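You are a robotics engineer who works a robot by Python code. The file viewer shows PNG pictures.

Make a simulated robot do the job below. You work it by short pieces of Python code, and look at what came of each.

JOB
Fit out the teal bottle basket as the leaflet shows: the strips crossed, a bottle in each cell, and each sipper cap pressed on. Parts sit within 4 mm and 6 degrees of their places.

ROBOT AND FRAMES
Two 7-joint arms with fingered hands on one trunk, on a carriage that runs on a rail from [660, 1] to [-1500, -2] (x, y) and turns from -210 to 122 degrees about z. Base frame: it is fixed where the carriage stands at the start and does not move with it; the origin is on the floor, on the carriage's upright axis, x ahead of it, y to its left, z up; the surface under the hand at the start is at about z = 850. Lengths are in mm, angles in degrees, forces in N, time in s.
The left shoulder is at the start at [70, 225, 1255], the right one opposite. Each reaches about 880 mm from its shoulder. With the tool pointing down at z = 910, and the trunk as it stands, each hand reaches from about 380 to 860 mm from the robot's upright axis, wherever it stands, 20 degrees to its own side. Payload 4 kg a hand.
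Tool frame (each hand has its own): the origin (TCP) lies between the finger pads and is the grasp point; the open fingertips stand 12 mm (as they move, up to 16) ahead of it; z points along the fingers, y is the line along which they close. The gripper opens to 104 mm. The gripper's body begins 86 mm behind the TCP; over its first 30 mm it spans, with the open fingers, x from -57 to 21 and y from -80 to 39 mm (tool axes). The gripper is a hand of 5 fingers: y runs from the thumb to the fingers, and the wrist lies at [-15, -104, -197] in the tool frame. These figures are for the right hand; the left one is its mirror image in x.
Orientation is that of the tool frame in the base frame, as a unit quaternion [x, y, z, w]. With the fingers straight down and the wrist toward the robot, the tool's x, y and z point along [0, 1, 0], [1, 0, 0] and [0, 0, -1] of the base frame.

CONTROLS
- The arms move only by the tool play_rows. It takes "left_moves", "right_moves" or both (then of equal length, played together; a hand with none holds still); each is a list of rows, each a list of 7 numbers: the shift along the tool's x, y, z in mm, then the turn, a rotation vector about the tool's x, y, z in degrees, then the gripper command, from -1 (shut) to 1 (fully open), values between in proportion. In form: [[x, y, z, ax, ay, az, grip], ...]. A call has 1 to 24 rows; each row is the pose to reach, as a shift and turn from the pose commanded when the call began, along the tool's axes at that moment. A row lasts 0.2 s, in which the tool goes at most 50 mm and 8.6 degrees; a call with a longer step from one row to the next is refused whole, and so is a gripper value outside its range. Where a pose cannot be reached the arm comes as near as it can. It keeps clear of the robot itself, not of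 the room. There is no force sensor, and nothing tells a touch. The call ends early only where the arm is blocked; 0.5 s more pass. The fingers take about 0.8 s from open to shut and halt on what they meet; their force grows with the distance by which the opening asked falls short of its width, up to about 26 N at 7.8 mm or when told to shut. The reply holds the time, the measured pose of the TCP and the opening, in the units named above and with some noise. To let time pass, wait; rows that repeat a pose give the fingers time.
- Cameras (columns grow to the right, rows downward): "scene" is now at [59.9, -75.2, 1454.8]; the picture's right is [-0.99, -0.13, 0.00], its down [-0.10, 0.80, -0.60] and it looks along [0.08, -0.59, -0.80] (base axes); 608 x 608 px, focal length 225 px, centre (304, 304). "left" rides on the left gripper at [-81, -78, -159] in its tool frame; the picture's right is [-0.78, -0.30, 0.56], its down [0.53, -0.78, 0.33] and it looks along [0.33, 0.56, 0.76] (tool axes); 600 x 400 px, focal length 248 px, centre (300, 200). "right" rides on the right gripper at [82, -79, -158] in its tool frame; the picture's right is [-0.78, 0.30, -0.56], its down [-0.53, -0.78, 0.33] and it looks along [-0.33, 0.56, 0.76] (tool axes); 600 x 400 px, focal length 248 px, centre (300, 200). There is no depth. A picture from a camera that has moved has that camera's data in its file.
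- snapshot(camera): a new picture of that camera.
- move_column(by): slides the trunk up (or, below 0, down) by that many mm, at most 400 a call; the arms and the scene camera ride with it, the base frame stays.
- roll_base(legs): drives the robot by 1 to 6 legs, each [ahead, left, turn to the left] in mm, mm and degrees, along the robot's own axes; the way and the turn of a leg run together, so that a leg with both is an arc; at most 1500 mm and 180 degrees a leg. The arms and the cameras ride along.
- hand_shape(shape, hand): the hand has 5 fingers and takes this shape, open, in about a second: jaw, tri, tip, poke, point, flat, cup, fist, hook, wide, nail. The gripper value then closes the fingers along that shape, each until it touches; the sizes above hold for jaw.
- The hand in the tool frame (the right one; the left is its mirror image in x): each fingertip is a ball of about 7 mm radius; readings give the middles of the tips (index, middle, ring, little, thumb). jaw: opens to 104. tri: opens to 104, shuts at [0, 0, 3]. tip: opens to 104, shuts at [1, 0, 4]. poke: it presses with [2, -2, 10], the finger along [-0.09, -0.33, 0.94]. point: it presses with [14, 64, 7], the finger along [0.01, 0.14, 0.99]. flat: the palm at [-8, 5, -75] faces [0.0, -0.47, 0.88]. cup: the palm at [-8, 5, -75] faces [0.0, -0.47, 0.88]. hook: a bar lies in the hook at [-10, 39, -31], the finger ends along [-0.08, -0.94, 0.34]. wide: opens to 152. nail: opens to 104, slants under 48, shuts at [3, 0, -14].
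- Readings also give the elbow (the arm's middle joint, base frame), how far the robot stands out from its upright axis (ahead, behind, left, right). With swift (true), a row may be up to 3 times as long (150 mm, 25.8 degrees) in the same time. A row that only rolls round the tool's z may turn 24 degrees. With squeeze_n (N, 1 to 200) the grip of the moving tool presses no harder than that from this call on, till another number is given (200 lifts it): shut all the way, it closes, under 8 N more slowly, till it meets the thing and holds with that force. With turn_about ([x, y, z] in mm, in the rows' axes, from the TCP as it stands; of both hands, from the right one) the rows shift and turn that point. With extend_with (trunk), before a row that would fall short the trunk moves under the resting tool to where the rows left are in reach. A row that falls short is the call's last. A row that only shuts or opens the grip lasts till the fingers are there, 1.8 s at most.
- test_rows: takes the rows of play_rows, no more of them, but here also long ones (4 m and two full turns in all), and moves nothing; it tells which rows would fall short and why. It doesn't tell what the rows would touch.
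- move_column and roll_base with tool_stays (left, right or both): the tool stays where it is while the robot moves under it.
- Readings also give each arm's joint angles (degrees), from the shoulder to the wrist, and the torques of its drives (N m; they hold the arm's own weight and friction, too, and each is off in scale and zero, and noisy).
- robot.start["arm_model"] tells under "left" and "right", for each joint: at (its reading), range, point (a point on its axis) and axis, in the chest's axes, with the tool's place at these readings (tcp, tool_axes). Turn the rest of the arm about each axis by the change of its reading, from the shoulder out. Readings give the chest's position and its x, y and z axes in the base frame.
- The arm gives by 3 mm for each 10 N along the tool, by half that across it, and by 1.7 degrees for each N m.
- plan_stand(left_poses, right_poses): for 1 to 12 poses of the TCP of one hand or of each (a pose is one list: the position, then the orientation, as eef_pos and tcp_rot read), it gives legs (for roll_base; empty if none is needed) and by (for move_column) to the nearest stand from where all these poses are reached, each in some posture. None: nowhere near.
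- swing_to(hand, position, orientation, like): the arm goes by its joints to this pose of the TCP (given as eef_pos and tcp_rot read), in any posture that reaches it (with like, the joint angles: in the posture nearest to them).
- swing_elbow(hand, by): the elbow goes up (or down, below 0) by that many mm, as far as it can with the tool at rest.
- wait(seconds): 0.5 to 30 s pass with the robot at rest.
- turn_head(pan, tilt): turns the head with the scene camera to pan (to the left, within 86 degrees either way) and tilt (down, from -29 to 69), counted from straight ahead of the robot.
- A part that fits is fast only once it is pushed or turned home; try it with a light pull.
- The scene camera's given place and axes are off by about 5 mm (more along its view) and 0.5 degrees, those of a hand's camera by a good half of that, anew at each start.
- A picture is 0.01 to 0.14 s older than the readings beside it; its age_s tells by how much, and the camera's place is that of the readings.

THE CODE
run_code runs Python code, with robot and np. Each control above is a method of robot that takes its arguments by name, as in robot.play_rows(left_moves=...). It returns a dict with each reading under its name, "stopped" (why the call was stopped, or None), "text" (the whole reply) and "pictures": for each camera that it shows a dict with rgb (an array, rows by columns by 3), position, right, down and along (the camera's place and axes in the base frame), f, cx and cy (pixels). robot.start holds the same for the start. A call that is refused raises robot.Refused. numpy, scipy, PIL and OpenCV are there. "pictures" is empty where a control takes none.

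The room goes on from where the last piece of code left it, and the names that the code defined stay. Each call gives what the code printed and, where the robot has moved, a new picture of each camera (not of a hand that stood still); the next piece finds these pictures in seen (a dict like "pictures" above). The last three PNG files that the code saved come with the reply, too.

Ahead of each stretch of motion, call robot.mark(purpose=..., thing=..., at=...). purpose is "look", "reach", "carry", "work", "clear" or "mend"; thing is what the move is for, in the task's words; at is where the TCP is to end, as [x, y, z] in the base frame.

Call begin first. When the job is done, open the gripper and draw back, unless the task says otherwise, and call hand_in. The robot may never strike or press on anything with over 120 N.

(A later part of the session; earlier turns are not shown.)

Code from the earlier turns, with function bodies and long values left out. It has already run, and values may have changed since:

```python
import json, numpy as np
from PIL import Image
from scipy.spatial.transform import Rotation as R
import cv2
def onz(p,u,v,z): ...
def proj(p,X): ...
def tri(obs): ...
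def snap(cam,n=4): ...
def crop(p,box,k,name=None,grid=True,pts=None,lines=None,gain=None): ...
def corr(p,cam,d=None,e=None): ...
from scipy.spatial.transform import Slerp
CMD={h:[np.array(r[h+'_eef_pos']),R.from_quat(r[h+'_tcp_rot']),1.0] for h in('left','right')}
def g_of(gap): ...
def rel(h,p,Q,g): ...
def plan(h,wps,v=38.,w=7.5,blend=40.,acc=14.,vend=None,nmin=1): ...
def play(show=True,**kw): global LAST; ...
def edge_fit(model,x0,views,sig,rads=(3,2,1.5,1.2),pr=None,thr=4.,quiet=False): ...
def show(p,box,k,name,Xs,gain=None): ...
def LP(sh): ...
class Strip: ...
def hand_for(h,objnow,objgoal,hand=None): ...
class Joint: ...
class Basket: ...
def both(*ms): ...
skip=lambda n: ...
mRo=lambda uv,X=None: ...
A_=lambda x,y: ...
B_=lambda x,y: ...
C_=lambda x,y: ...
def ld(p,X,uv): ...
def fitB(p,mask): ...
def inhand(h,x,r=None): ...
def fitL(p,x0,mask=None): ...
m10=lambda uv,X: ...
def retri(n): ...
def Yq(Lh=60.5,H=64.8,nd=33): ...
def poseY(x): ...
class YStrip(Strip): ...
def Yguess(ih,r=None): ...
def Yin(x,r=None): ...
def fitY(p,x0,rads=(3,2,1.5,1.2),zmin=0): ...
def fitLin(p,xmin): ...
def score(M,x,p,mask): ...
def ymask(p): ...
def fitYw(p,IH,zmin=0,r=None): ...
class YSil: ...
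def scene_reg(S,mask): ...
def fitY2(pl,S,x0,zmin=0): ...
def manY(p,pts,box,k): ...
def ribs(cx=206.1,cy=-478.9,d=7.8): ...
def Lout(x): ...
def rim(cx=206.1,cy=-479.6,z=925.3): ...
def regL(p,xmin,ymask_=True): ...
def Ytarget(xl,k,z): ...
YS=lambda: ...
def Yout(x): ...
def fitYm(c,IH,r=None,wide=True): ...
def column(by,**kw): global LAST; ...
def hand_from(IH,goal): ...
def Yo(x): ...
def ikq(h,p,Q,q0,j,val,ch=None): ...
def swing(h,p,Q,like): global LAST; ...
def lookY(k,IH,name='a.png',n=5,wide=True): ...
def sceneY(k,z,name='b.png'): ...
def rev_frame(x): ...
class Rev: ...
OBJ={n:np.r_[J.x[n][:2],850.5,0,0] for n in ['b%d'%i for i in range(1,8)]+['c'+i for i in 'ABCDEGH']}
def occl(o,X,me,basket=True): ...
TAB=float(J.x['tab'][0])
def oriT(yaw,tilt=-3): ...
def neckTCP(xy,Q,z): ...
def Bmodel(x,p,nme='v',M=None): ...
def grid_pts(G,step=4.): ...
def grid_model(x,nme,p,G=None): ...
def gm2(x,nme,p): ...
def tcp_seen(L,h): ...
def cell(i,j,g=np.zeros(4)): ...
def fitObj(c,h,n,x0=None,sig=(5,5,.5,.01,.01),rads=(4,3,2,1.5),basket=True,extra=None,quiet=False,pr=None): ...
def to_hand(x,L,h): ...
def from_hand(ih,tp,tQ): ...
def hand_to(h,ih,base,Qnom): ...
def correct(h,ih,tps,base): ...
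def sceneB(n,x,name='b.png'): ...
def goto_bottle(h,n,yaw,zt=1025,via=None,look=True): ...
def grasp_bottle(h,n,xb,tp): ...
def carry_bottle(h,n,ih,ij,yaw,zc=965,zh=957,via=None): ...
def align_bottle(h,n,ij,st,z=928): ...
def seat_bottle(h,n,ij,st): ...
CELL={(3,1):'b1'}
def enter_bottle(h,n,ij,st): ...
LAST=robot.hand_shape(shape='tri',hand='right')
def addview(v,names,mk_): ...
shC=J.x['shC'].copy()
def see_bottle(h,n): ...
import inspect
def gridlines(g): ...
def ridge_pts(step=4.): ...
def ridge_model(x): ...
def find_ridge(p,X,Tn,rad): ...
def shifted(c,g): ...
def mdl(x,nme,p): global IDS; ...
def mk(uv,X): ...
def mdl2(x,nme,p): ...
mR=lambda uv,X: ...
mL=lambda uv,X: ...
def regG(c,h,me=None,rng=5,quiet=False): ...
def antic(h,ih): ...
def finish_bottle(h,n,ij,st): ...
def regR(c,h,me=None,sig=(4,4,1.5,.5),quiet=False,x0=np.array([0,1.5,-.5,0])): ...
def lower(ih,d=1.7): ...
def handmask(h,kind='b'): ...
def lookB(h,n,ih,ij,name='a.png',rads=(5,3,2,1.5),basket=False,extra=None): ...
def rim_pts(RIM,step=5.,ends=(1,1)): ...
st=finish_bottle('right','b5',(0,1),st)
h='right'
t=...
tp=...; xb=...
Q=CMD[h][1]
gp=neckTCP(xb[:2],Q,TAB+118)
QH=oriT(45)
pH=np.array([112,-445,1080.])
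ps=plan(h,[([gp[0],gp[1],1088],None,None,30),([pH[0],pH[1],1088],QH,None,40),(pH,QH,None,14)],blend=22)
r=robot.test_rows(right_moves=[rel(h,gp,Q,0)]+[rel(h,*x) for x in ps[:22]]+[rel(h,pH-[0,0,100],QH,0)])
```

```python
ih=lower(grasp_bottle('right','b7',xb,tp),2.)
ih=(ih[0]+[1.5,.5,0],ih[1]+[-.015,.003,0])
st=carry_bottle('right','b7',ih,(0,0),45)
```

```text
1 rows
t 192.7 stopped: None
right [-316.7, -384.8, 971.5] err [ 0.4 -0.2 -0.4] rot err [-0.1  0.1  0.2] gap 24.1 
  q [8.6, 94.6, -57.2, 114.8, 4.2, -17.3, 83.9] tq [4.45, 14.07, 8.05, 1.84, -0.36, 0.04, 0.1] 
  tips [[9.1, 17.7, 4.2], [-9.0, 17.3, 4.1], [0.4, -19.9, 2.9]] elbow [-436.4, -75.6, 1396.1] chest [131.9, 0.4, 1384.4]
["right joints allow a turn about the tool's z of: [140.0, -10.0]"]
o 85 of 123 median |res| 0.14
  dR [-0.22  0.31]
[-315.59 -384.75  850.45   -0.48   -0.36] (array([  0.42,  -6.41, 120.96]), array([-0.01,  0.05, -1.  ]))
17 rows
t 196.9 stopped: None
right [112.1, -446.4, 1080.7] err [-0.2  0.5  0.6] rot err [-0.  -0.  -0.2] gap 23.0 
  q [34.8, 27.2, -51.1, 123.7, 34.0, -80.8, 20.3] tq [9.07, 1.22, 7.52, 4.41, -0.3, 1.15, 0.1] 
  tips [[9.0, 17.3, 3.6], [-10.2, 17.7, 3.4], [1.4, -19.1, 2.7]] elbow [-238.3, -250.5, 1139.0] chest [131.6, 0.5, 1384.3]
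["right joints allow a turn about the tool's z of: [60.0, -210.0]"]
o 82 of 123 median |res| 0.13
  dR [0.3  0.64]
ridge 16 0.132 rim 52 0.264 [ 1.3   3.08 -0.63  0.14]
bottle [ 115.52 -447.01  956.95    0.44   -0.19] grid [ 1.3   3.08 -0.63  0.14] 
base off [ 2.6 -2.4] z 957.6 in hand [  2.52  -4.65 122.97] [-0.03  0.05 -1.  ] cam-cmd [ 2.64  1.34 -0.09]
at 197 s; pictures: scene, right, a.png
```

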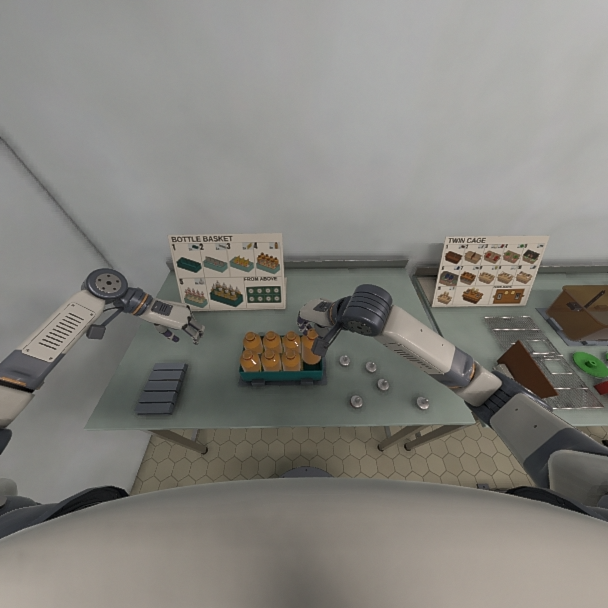

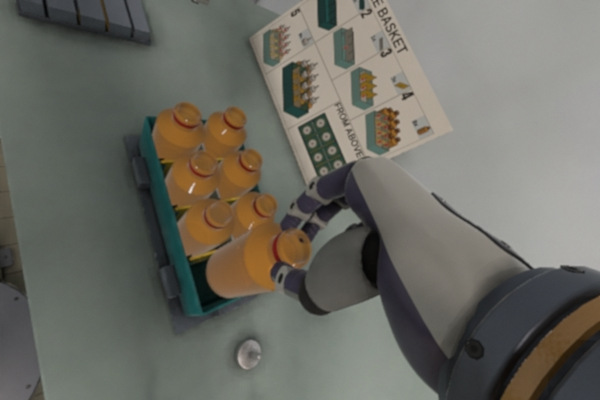

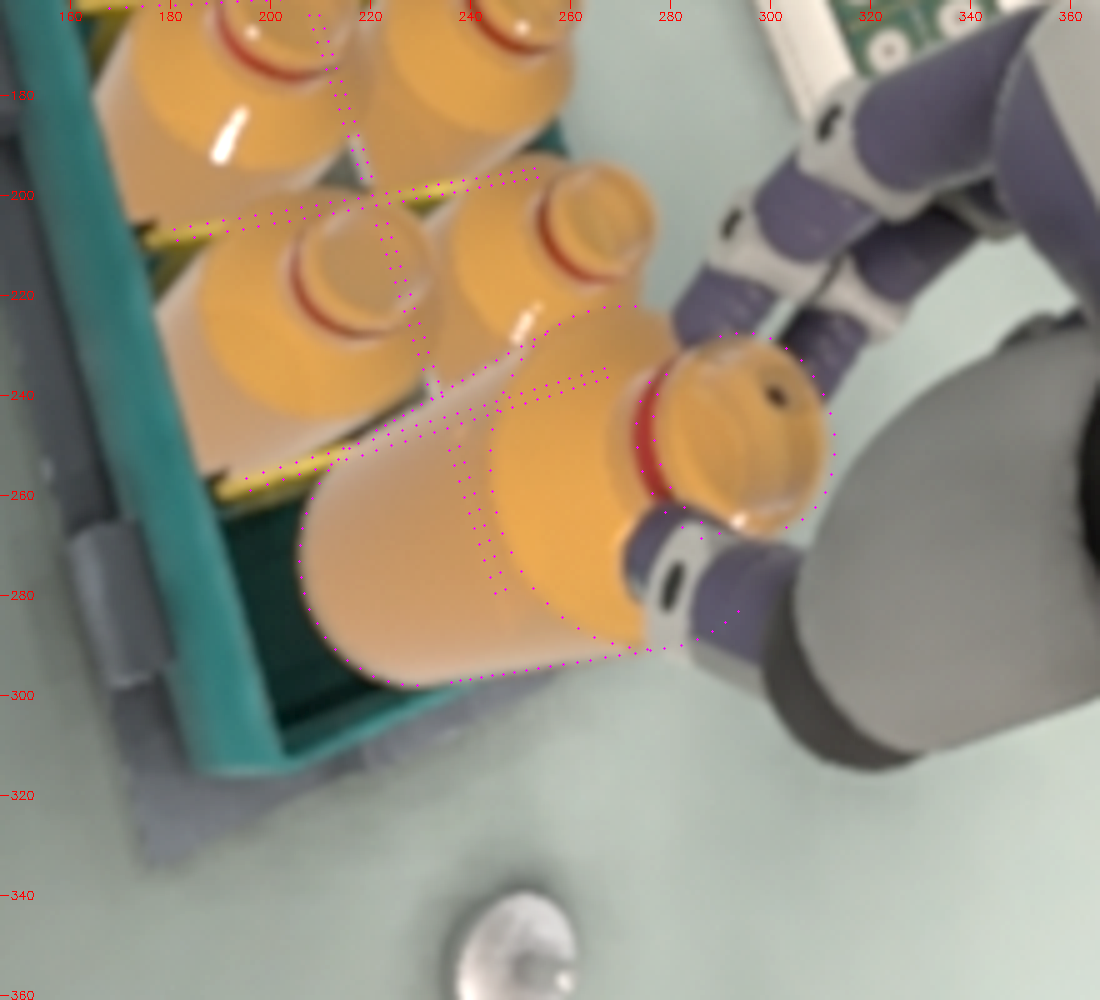

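```python
st=lookB('right','b7',lower(st[2],.7),(0,0),rads=(2,1.5,1.2))
st=finish_bottle('right','b7',(0,0),st)
```

```text
o 82 of 123 median |res| 0.1
  dR [0.37 0.62]
ridge 16 0.10800000000000001 rim 52 0.264 [ 1.29  3.09 -0.65  0.14]
bottle [ 115.5  -447.28  956.29    0.5    -0.17] grid [ 1.29  3.09 -0.65  0.14] 
base off [ 2.6 -2.7] z 956.9 in hand [  2.33  -4.49 123.64] [-0.03  0.05 -1.  ] cam-cmd [ 2.64  1.34 -0.09]
3 rows
t 198.0 stopped: None
right [109.3, -443.1, 1051.0] err [-0.7 -0.  -0.1] rot err [-0.2 -0.1 -0.2] gap 23.0 
  q [31.2, 28.6, -52.4, 122.6, 30.7, -76.1, 19.3] tq [8.3, 1.39, 7.41, 4.73, -0.3, 1.03, 0.15] 
  tips [[9.0, 17.3, 3.6], [-10.2, 17.7, 3.4], [1.4, -19.1, 2.7]] elbow [-245.8, -232.6, 1127.8] chest [132.0, 0.3, 1384.3]
["right joints allow a turn about the tool's z of: [80.0, -210.0]"]
o 81 of 123 median |res| 0.13
  dR [0.5  0.73]
ridge 13 0.024 rim 50 0.2805 [-0.69  1.55 -1.59  0.02]
bottle [ 111.27 -446.42  926.05    0.04   -0.38] grid [-0.69  1.55 -1.59  0.02] 
base off [ 0.3 -0.5] z 927.6 in hand [  2.59  -4.3  123.61] [-0.04  0.05 -1.  ] cam-cmd [ 0.33 -0.5  -1.42]
3 rows
t 199.1 stopped: None
right [111.3, -442.8, 1038.2] err [ 0.7 -0.3  0.7] rot err [-0.  -0.1 -0.2] gap 23.0 
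  q [30.1, 28.5, -53.4, 121.5, 29.2, -74.7, 19.0] tq [8.7, 0.53, 7.18, 4.8, -0.4, 1.19, 0.13] 
  tips [[9.0, 17.3, 3.6], [-10.2, 17.7, 3.4], [-1.1, -19.1, 1.9]] elbow [-242.8, -230.2, 1123.9] chest [131.8, 0.3, 1384.3]
["right joints allow a turn about the tool's z of: [80.0, -210.0]"]
o 53 of 123 median |res| 0.23
  dR [0.25 0.71]
ridge 14 0.11599999999999999 rim 49 0.264 [-0.19  3.19 -1.05  0.1 ]
bottle [ 110.03 -444.19  913.08    0.29    0.38] grid [-0.19  3.19 -1.05  0.1 ] 
base off [-1.4  0.2] z 914.1 in hand [  1.95  -5.07 123.56] [-0.03  0.06 -1.  ] cam-cmd [ 0.43  0.85 -0.78]
entered True 0.6821750845585939
6 rows
t 200.7 stopped: None
right [110.8, -442.5, 980.1] err [-0.5  0.1  0.7] rot err [-0.  -0.1 -0.2] gap 23.4 
  q [25.4, 28.7, -55.6, 115.4, 24.8, -65.9, 17.1] tq [8.09, 1.17, 7.29, 5.26, -0.28, 1.17, 0.04] 
  tips [[9.0, 17.3, 3.6], [-8.4, 18.2, 2.7], [0.0, -19.3, 3.0]] elbow [-243.0, -207.3, 1109.9] chest [132.0, 0.3, 1384.3]
["right joints allow a turn about the tool's z of: [90.0, -210.0]"]
ridge 13 0.496 rim 47 0.29700000000000004 [ 0.51  2.12 -1.88 -0.13]
o 32 of 123 median |res| 0.28
  dR [0.44 0.68]
stands off [ 1.41 -2.97]
at 202 s; pictures: scene, right, b.png, a.png, c.png
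```

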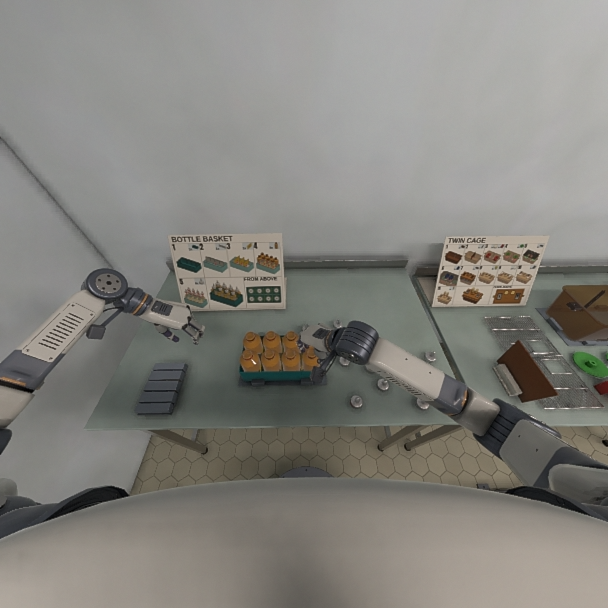

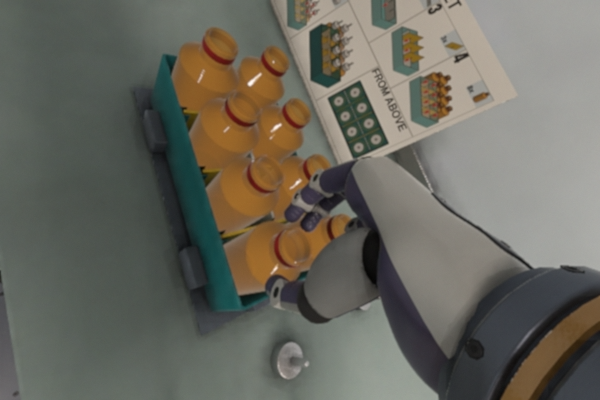

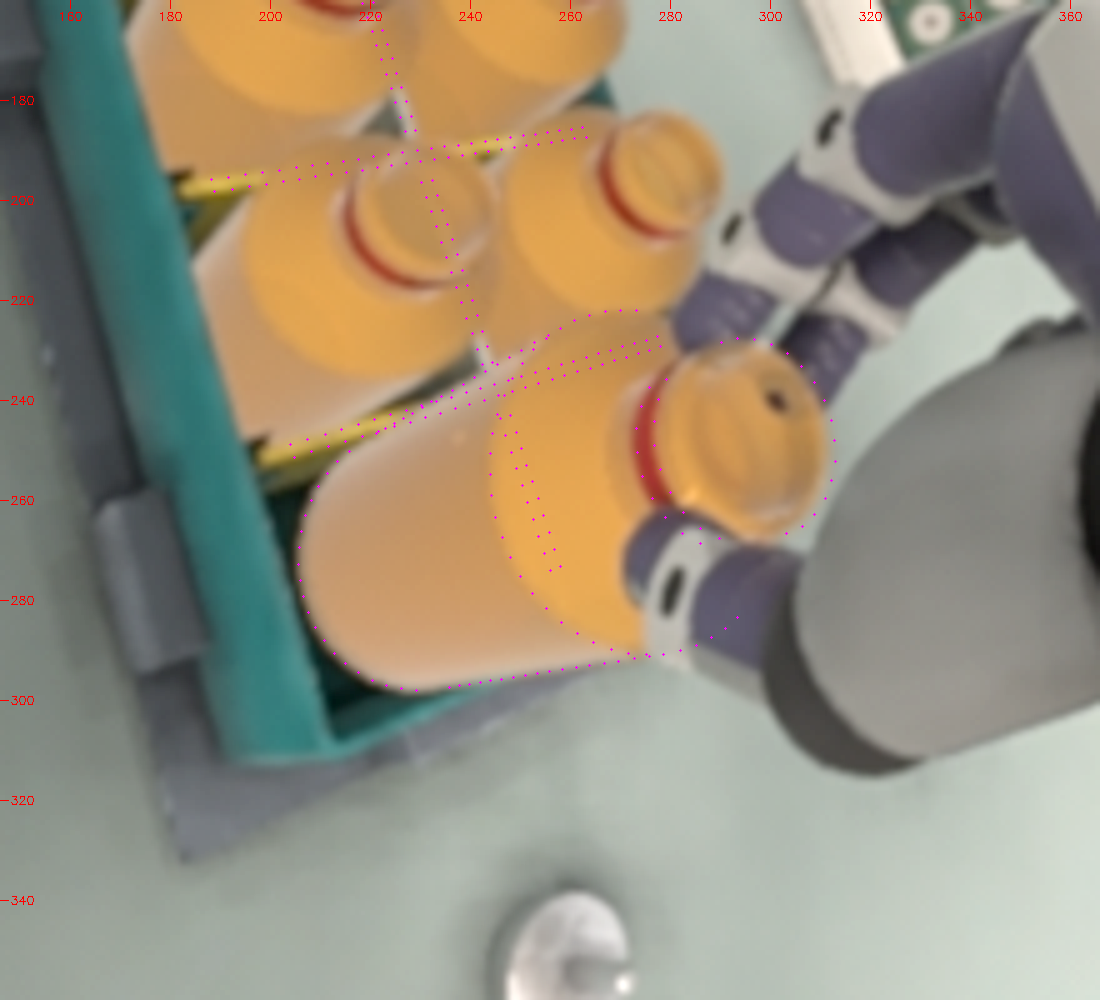

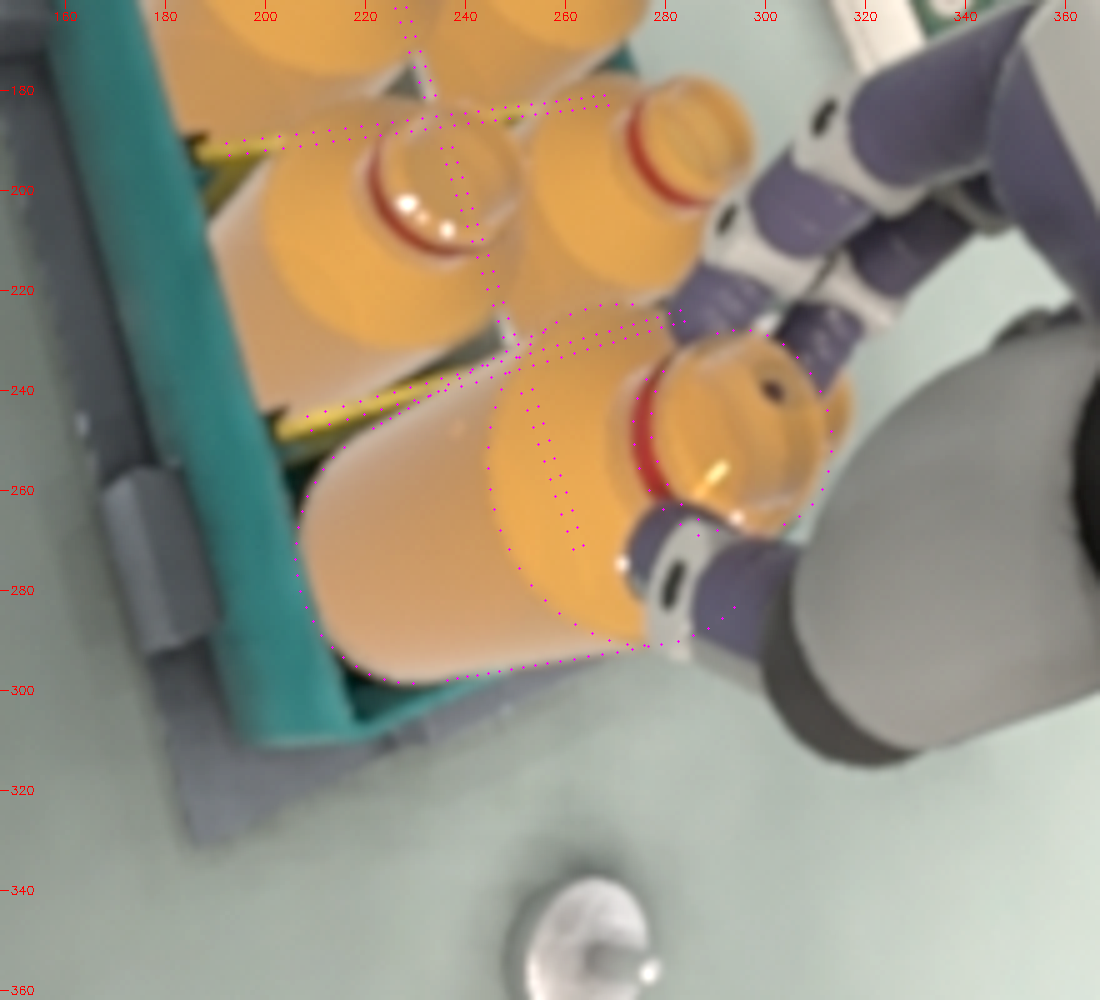

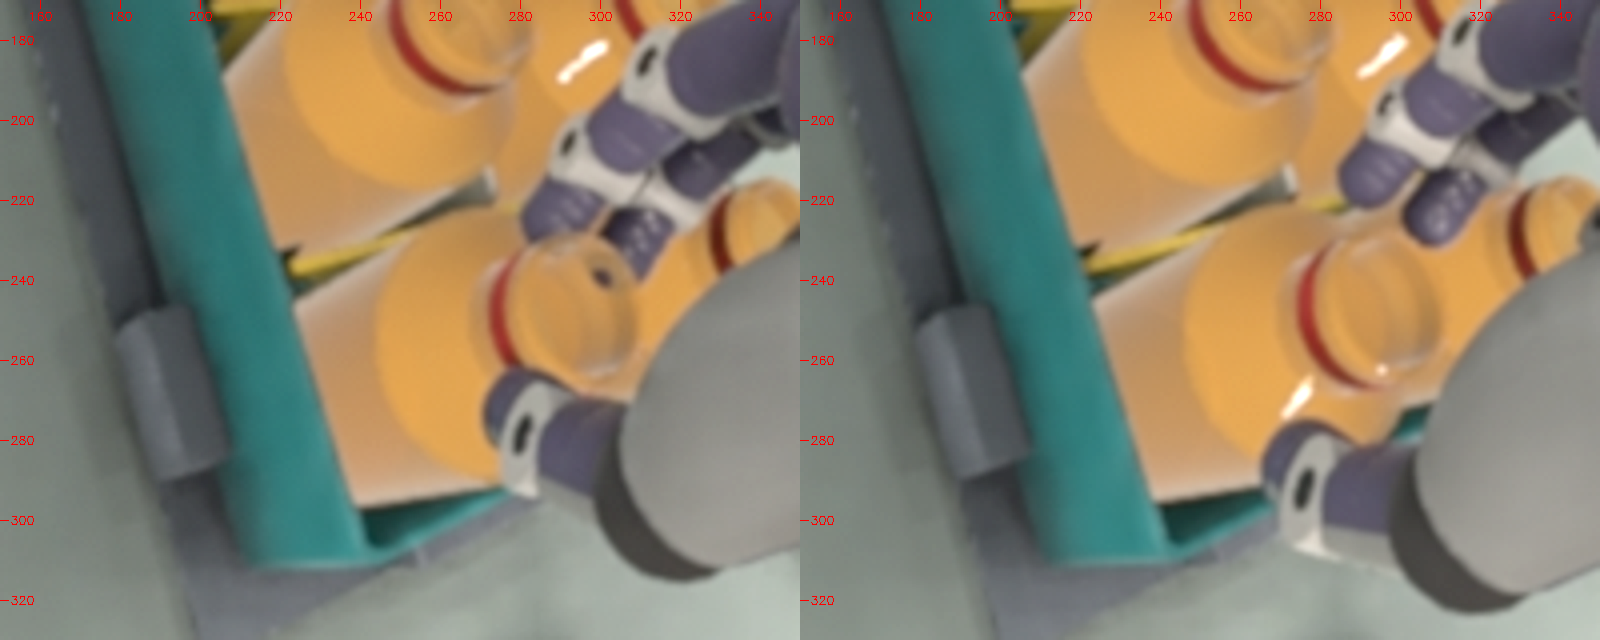

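```python
LR=snap('right',10);LL=snap('left',10);LS=snap('scene',10)
crop(LR,(270,0,400,110),10,'a.png',gain=1.3)
crop(LL,(200,0,400,220),6,'b.png',gain=1.3)
crop(LS,(220,290,460,430),6,'c.png',gain=1.3)
print(CELL,{n:(OBJ[n][:2]-cell(*ij)).round(1) for ij,n in CELL.items()})
```

```text
{(3, 1): 'b1', (2, 1): 'b2', (3, 0): 'b8', (2, 0): 'b4', (1, 0): 'b6', (1, 1): 'b3', (0, 1): 'b5', (0, 0): 'b7'} {'b1': array([0., 0.]), 'b2': array([ 0. , -0.9]), 'b8': array([-0.5, -0. ]), 'b4': array([-0.3, -1.1]), 'b6': array([ 1.4, -0.4]), 'b3': array([0.9, 0.9]), 'b5': array([ 0.3, -0.9]), 'b7': array([ 1.5, -2.7])}
at 202 s; pictures: a.png, b.png, c.png
```

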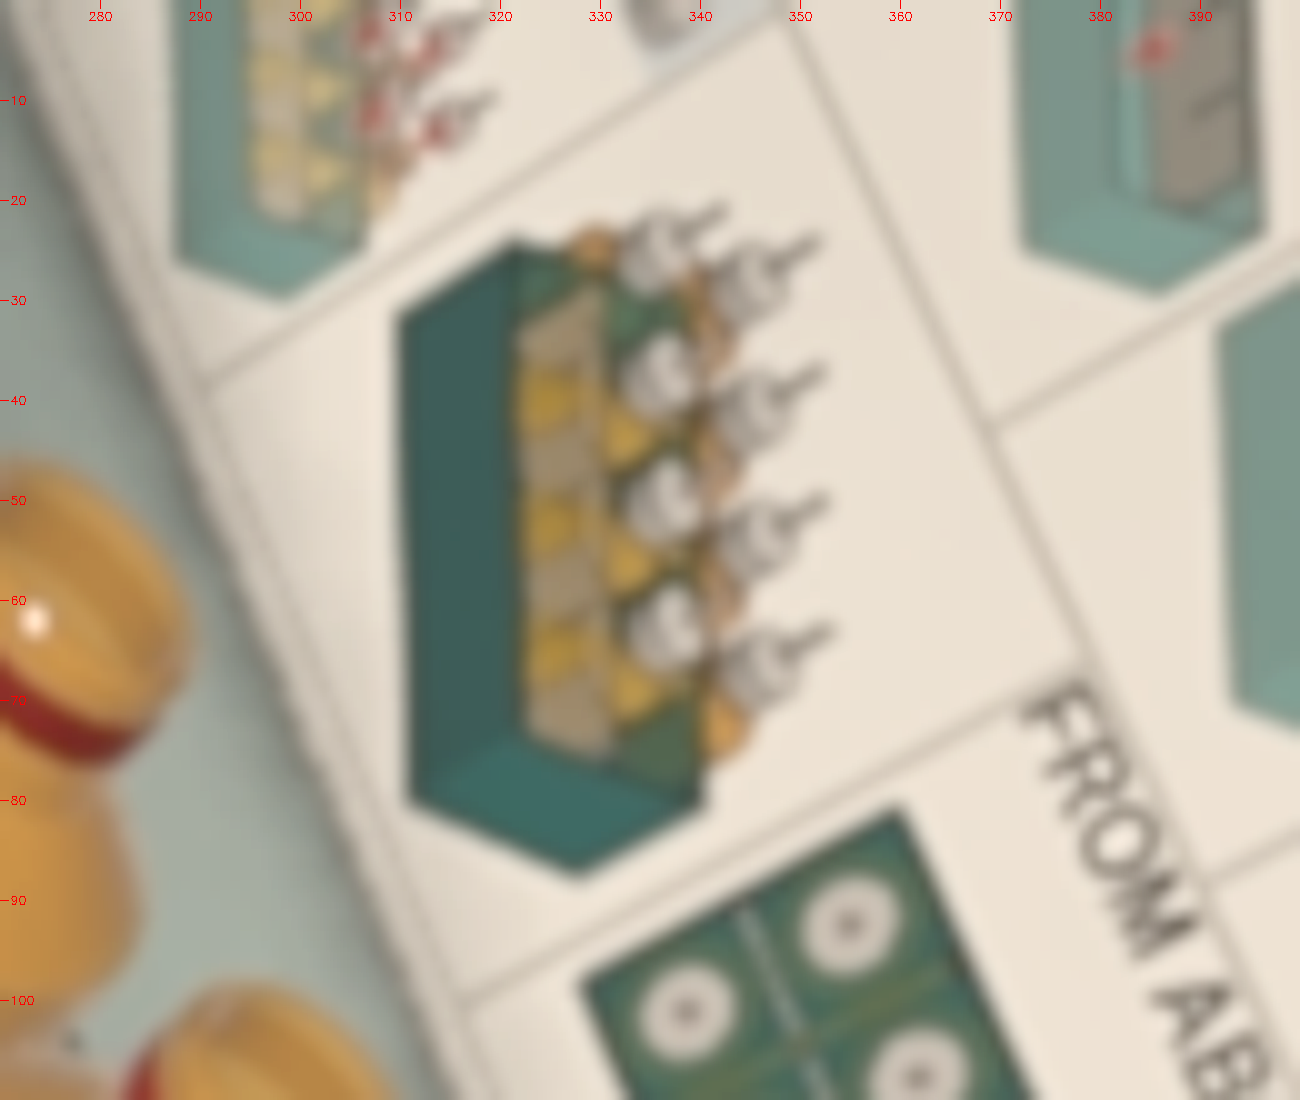

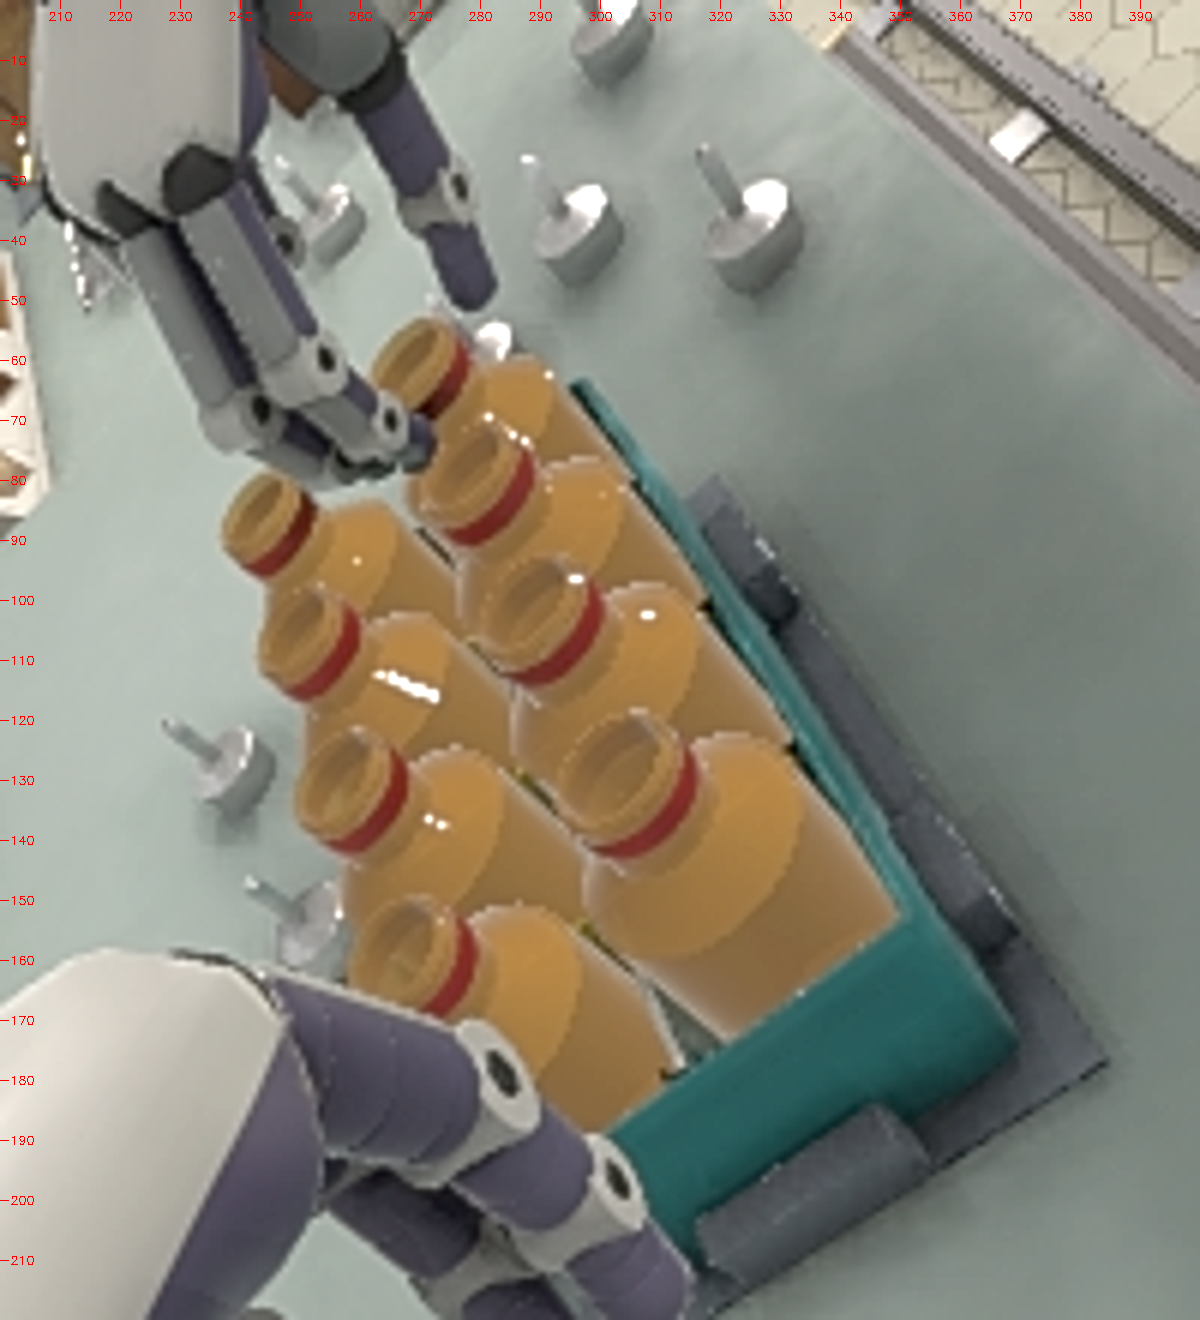

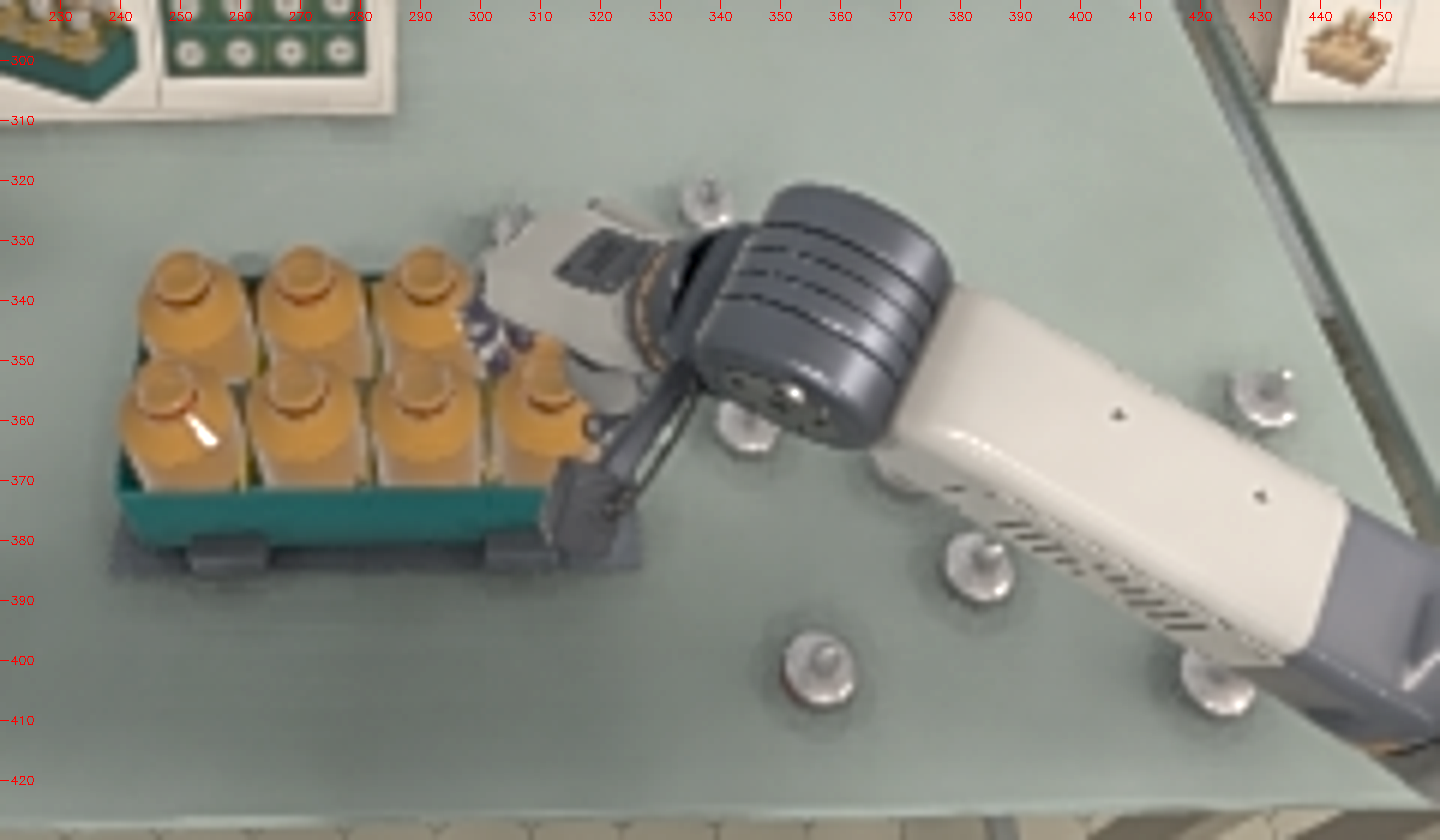

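```python
cR=corr(LR,'right');cL=corr(LL,'left');tp,tQ=tcp_seen(LR,'right')
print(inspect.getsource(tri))
crop(LR,(250,150,380,330),7,'a.png',gain=1.3)
for nm,ur,ul in(('DIP',(296,196),(265.2,70)),('PIP',(316,178),(254.5,60)),('thumb IP',(277,292.5),(276.7,31.5))):
    try:
        X=tri([(cR,ur),(cL,ul)]);X=X[0] if isinstance(X,tuple) else X;print(nm,tQ.inv().apply(X-tp))
    except Exception as e: print(e)
print([k for k in LAST if 'tip' in k],LAST.get('right_fingertips'))
# leaflet foot
for uv in((286,309),(176,313)): print(onz(corr(LS,'scene'),uv,TAB))
```

```text
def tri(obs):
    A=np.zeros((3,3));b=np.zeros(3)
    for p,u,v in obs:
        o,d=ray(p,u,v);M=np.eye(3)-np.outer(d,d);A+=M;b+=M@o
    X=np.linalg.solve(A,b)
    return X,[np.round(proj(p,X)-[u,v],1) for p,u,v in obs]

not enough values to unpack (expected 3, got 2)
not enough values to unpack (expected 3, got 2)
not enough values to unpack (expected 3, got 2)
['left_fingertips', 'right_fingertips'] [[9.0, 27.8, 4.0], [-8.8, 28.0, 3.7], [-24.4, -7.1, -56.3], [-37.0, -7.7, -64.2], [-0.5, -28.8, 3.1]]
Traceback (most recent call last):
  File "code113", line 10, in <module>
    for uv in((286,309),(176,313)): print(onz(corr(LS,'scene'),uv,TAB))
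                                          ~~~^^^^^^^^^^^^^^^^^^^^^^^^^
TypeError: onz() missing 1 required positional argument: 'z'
at 202 s; pictures: a.png
```

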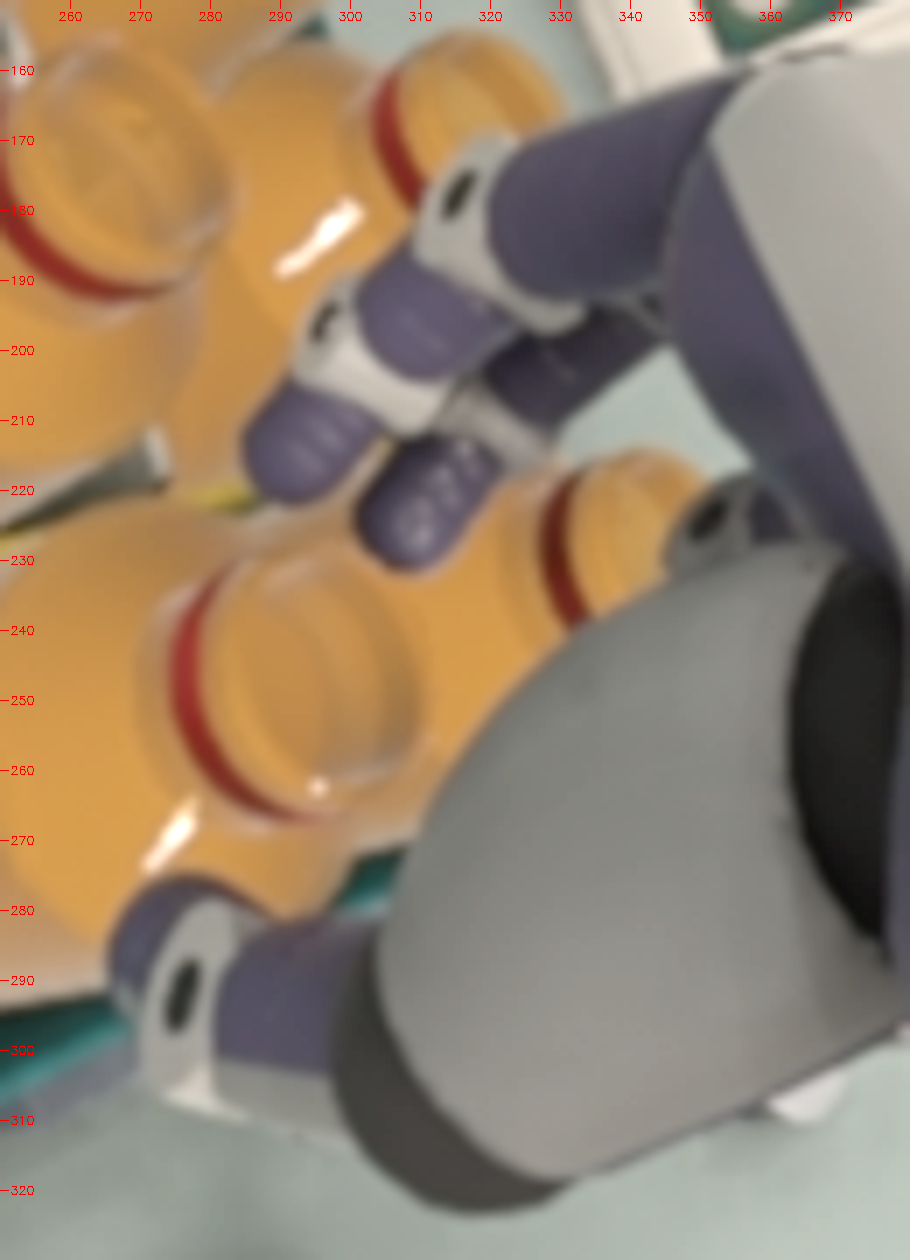

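```python
for nm,ur,ul in(('DIP',(296.3,196),(265.2,70)),('PIP',(315.4,177.6),(254.5,60)),('thumb IP',(276,292.3),(276.7,31.5))):
    X,e=tri([(cR,*ur),(cL,*ul)]);print(nm,tQ.inv().apply(X-tp),e)
for uv in((286,309),(176,313)): print(onz(corr(LS,'scene'),*uv,TAB))
h='right'
def tst(seq):
    r=robot.test_rows(right_moves=[rel(h,np.array(p,float),Q,0) for p,Q in seq]);return r['text'].split('\n')[0:3]
up=(CMD[h][0]+[0,0,50],CMD[h][1])
for n,yaw in(('cA',85),('cB',45),('cC',45),('cD',45),('cE',60),('cF',45),('cG',20),('cH',20),('cH',45)):
    o=OBJ[n][:2];Q=oriT(yaw)
    print(n,yaw,tst([up,(np.r_[o,1000],Q),(np.r_[o,863],Q),(np.r_[o,1010],Q),(np.r_[cell(3,1),1010],oriT(45)),(np.r_[cell(3,1),970],oriT(45)),(np.r_[cell(3,0),970],oriT(45))])[0])
```

```text
DIP [ 17.44  35.15 -10.96] [array([ 1.1, -0.2]), array([0.6, 0. ])]
PIP [ 19.15  40.27 -35.42] [array([ 1. , -0.2]), array([0.5, 0.1])]
thumb IP [  9.02 -38.17 -17.53] [array([ 1.3, -0.3]), array([ 0.5, -0.1])]
[ 207.93 -719.2   850.47]
[ 661.38 -705.33  850.47]
cA 85 every row is in reach
cB 45 every row is in reach
cC 45 every row is in reach
cD 45 every row is in reach
cE 60 every row is in reach
cF 45 every row is in reach
cG 20 every row is in reach
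cH 20 every row is in reach
cH 45 every row is in reach
at 202 s; pictures: scene
```

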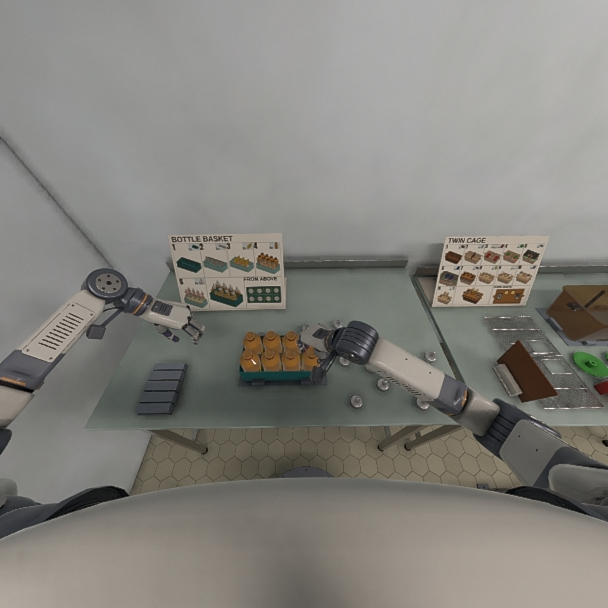

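```python
def hand_balls(a,at=None):
    at=a+.8 if at is None else at;B=[]
    def ch(*P):
        for (p,r),(q,s) in zip(P[:-1],P[1:]):
            n=max(2,int(np.linalg.norm(np.subtract(q,p))/4))
            for t in np.linspace(0,1,n): B.append([*(np.array(p)*(1-t)+np.array(q)*t),r*(1-t)+s*t])
    for x in(8.8,-8.8): ch(((x,a,3.9),7.3),((x,a+7,-11),8.7),((x*1.1,.6*a+23.5,-35),10),((x*1.2,24,-82),12))
    ch(((0,-at,3),8),((0,-at-9.5,-17.5),9.5),((0,-.4*at-33,-48),13),((-2,-38,-70),21),((-5,-35,-100),26))
    ch(((-24,-7,-56),8),((-27,18,-48),10),((-30,24,-85),12));ch(((-37,-8,-64),8),((-43,12,-58),10),((-47,18,-88),11))
    for x in(-40,-18,3): ch(((x,20,-100),18),((x*.6-4,-70,-160),28))
    B.append([82,-79,-168,26]);return np.array(B)
def world_cyl(skip=()):
    C=[]
    for n,x in OBJ.items():
        if n in skip: continue
        if n[0]=='b': C+=[(n,x[0],x[1],28.7,x[2],x[2]+94),(n,x[0],x[1],22,x[2],x[2]+103),(n,x[0],x[1],15,x[2],x[2]+125.6)]
        else: C+=[(n,x[0],x[1],17.3,x[2],x[2]+15.2),(n,x[0],x[1],4,x[2],x[2]+48)]
    return C
def clear(poses,skip=(),held=None,a=None):
    best={};P=[CMD['right']]+list(poses)
    for (p0,Q0,g0),(p1,Q1,g1) in zip(P[:-1],P[1:]):
        for t in(.25,.5,.75,1):
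            p=p0*(1-t)+p1*t;Q=Slerp([0,1],R.concatenate([Q0,Q1]))(t);B=hand_balls(a or 7+26*(1+g0*(1-t)+g1*t)/2*2*1.0*.5*2/1 if False else (a or 7+52*(1+g0*(1-t)+g1*t)/2))
            if held is not None: B=np.vstack([B,[[held[0]+11*np.cos(u),held[1]+11*np.sin(u),held[2]-6,7.5] for u in np.arange(0,6.28,.5)]])
            X=p+Q.apply(B[:,:3])
            for n,x,y,r,z0,z1 in world_cyl(skip):
                d=np.hypot(np.maximum(np.hypot(X[:,0]-x,X[:,1]-y)-r,0),np.maximum(np.maximum(X[:,2]-z1,z0-X[:,2]),0))-B[:,3];best[n]=min(best.get(n,1e9),d.min())
            d=np.linalg.norm(np.maximum(np.maximum(np.array([79,-544,850])-X,X-np.array([336,-414,925])),0),axis=1)-B[:,3];best['basket']=min(best.get('basket',1e9),d.min())
    return {k:round(float(v),1) for k,v in sorted(best.items(),key=lambda kv:kv[1])[:4]}
print(g_of(42),g_of(52),g_of(104))
def ballmask(c,tp,tQ,a,at=None,pad=1.2):
    B=hand_balls(a,at)[:-1];C=tp+tQ.apply(B[:,:3]);o=np.array(c['position'])
    def f(X):
        d=X-o;L=np.linalg.norm(d,axis=1);d/=L[:,None];t=d@(C-o).T;dist2=((C-o)**2).sum(1)[None]-t**2
        return ~((dist2<(B[:,3]+pad)[None]**2)&(t<L[:,None]+4)&(t>0)).any(1)
    return f
ZG=TAB+10.5
def capTCP(xy,Q,z=None): return np.r_[xy,ZG if z is None else z]-Q.apply([0,.3,3.6])
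def path_to_cap(n,yaw,zt=1012,via=None):
    Q=oriT(yaw);gp=capTCP(OBJ[n][:2],Q);p0=CMD['right'][0];g=g_of(52)
    w=[([p0[0],p0[1],zt],None,None,25)]
    if via is None:
        via=[]
        if gp[0]<10:
            t=(p0[0]-15)/(p0[0]-gp[0]);via=[(np.r_[p0[:2]+t*(gp[:2]-p0[:2]),zt],Slerp([0,1],R.concatenate([CMD['right'][1],Q]))(t),g,42)]
        via+=[(gp+[0,0,75],Q,g,42)]
    return plan('right',w+via+[(gp+[0,0,22],Q,g,20)],blend=25),gp
ps,gp=path_to_cap('cC',45);print(len(ps),clear(ps,skip=('cC',)),clear(ps+[(gp,ps[-1][1],ps[-1][2])]))
B=hand_balls(28,28.8);a=crop(cL,(200,0,320,120),8,gain=1.3)
for b in B[:-1:2]:
    X=tp+tQ.apply(b[:3]);q=(proj(cL,X)-[200,0])*8;cv2.circle(a,(int(q[0]),int(q[1])),int(8*b[3]*cL['f']/((X-cL['position'])@cL['along'])),(255,0,255),1)
Image.fromarray(a).save('a.png')
a=crop(cR,(240,140,400,330),6,gain=1.3)
for b in B[:-1:2]:
    X=tp+tQ.apply(b[:3]);q=(proj(cR,X)-[240,140])*6;d=(X-cR['position'])@cR['along']
    if d>20: cv2.circle(a,(int(q[0]),int(q[1])),int(6*b[3]*cR['f']/d),(255,0,255),1)
Image.fromarray(a).save('b.png')
```

```text
-0.1923076923076923 0.0 1.0
10 {'b7': -0.3, 'b6': 15.9, 'b5': 21.4, 'basket': 37.3} {'b7': -0.3, 'cC': 8.8, 'b6': 15.9, 'b5': 21.4}
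at 202 s; pictures: a.png, b.png
```

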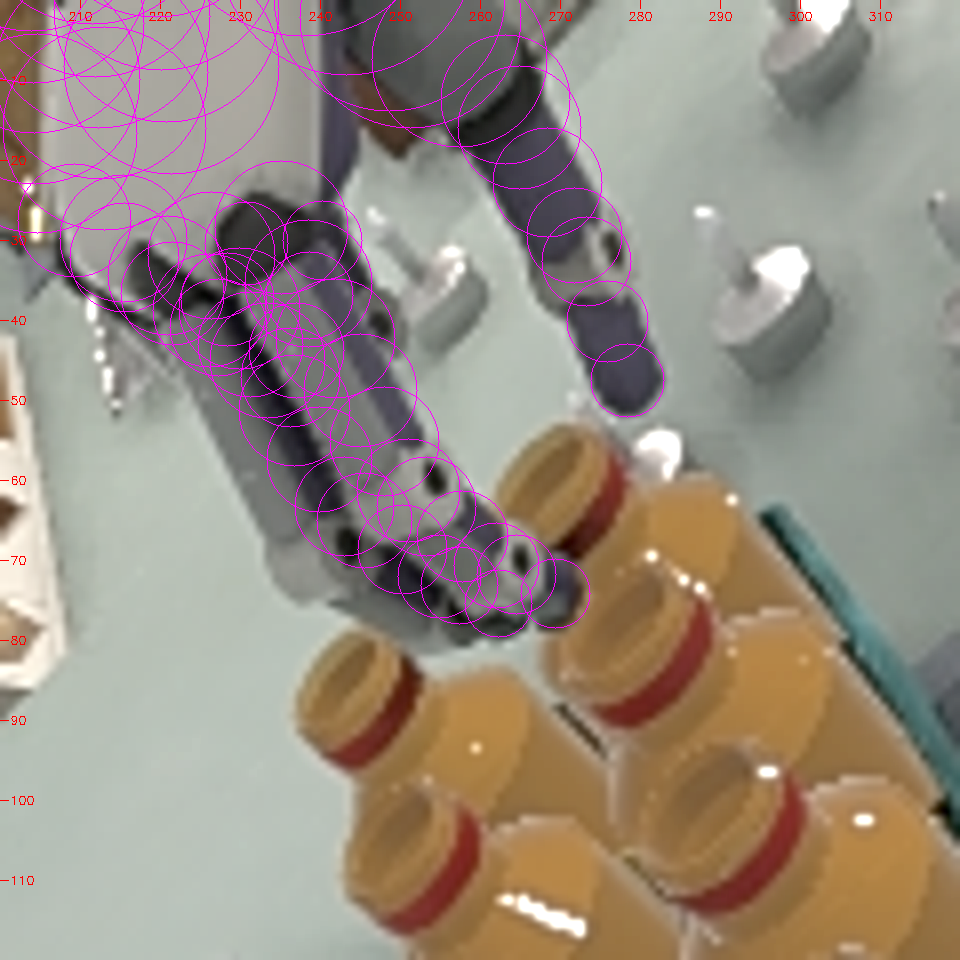

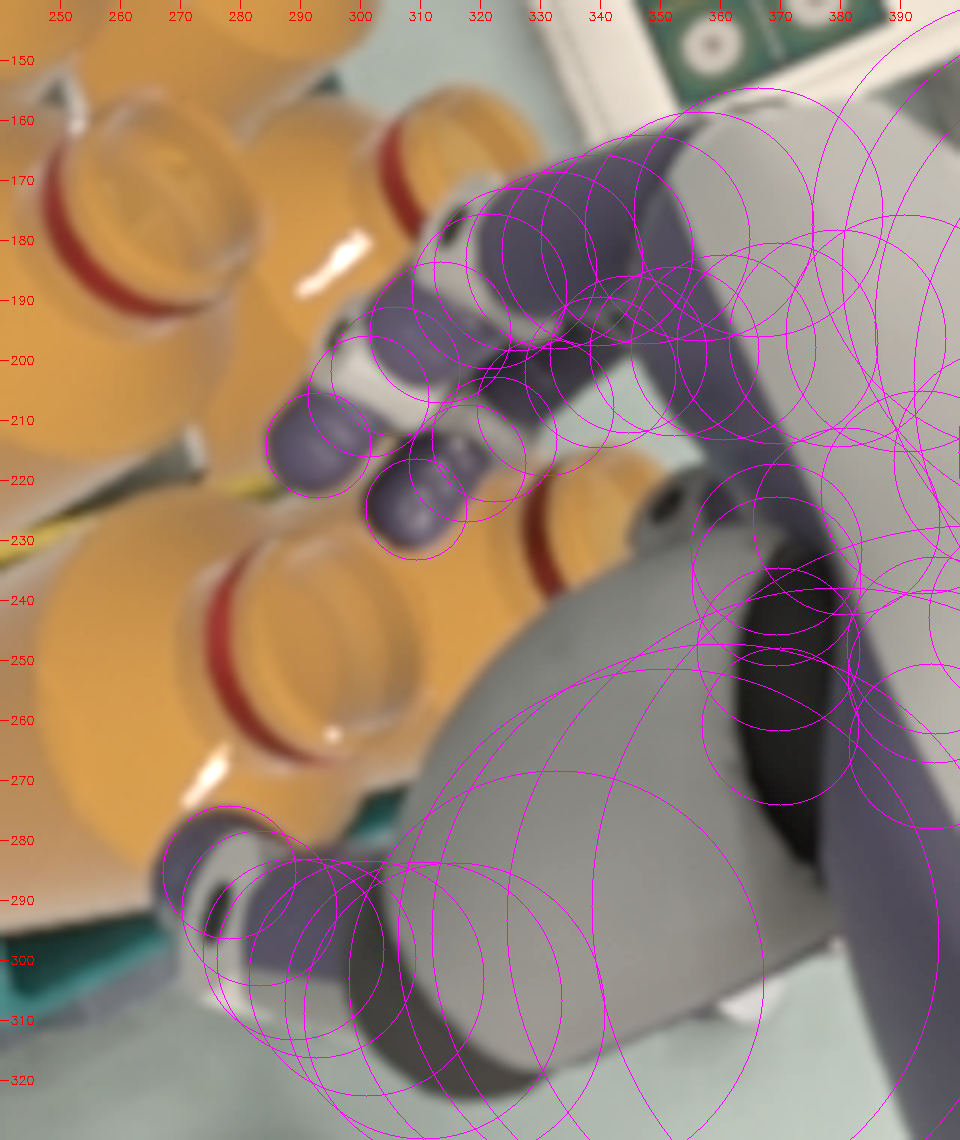

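```python
def hand_balls(a,at=None):
    at=a+.8 if at is None else at;B=[]
    def ch(*P):
        for (p,r),(q,s) in zip(P[:-1],P[1:]):
            n=max(2,int(np.linalg.norm(np.subtract(q,p))/4))
            for t in np.linspace(0,1,n): B.append([*(np.array(p)*(1-t)+np.array(q)*t),r*(1-t)+s*t])
    ch(((8.8,a,3.9),7.3),((9,a+8,-11),9),((10,.6*a+25,-35),10.5),((11,24,-82),12))
    ch(((-8.8,a,3.9),7.3),((-9,a+14,-8),9),((-10,.6*a+36,-32),10.5),((-11,28,-82),12))
    ch(((0,-at,3),8),((0,-at-9.5,-17.5),9.5),((0,-.4*at-31,-46),13),((0,-29,-66),21),((-3,-30,-100),26))
    ch(((-24,-7,-56),8),((-27,18,-48),10),((-30,24,-85),12));ch(((-37,-8,-64),8),((-43,12,-58),10),((-47,18,-88),11))
    for x in(-40,-18,3): ch(((x,20,-100),18),((x*.6-4,-70,-160),28))
    B.append([82,-79,-168,26]);return np.array(B)
def tips_a():
    T=np.array(LAST['right_fingertips']);return T[:2,1].mean(),-T[4,1]
def see_cap(n,z=TAB-1.3,sig=(4,4,.02,.01,.01),x0=None,name='a.png',rads=(4,3,2,1.5)):
    L=snap('right',6);c=corr(L,'right');tp,tQ=tcp_seen(L,'right');bm=ballmask(c,tp,tQ,*tips_a());M=Rev('c',1.8)
    def mdl(x,nme,p):
        s_=shC.copy();s_[0]+=x[5];return M(np.r_[x[:5],s_],nme,p)
    x0=np.r_[OBJ[n][:2],z,0,0] if x0 is None else x0
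    x=edge_fit(mdl,np.r_[x0,0],{'o':(c,lambda uv,X:bm(X),1)},np.r_[sig,.3],rads=rads);X=mdl(x,'o',c)[0];print('cap',x,x[:2]-OBJ[n][:2])
    uv=proj(c,x[:3]+[0,0,15]);show(c,(int(uv[0]-55),int(uv[1]-50),int(uv[0]+65),int(uv[1]+50)),9,name,[X[bm(X)]],1.2)
    return x[:5],L
def goto_cap(n,yaw,zt=1012,via=None):
    ps,gp=path_to_cap(n,yaw,zt,via);print(clear(ps[2:] and ps,skip=(n,)))
    robot.mark(purpose="reach",thing="sipper cap",at=gp.tolist())
    play(right=ps);return see_cap(n)
xc,Lc=goto_cap('cC',45)
```

```text
{'b7': -0.3, 'b6': 15.3, 'b5': 18.8, 'b3': 29.6}
10 rows
t 204.7 stopped: None
right [-4.3, -477.1, 888.0] err [ 0.1 -1.2  1.5] rot err [-0.  -0.1 -0.1] gap 50.9 
  q [20.2, 40.4, -51.1, 99.9, 42.1, -42.4, -1.7] tq [7.44, 4.79, 8.07, 5.04, -0.07, 0.98, 0.15] 
  tips [[9.0, 33.1, 4.3], [-7.6, 32.8, 3.4], [0.0, -33.8, 3.2]] elbow [-304.0, -170.2, 1137.5] chest [131.9, 0.3, 1384.3]
["right joints allow a turn about the tool's z of: [110.0, -190.0]"]
o 78 of 91 median |res| 0.17
cap [  -2.88 -475.6   849.17   -0.     -0.      0.11] [1.17 0.6 ]
at 205 s; pictures: scene, right, a.png
```

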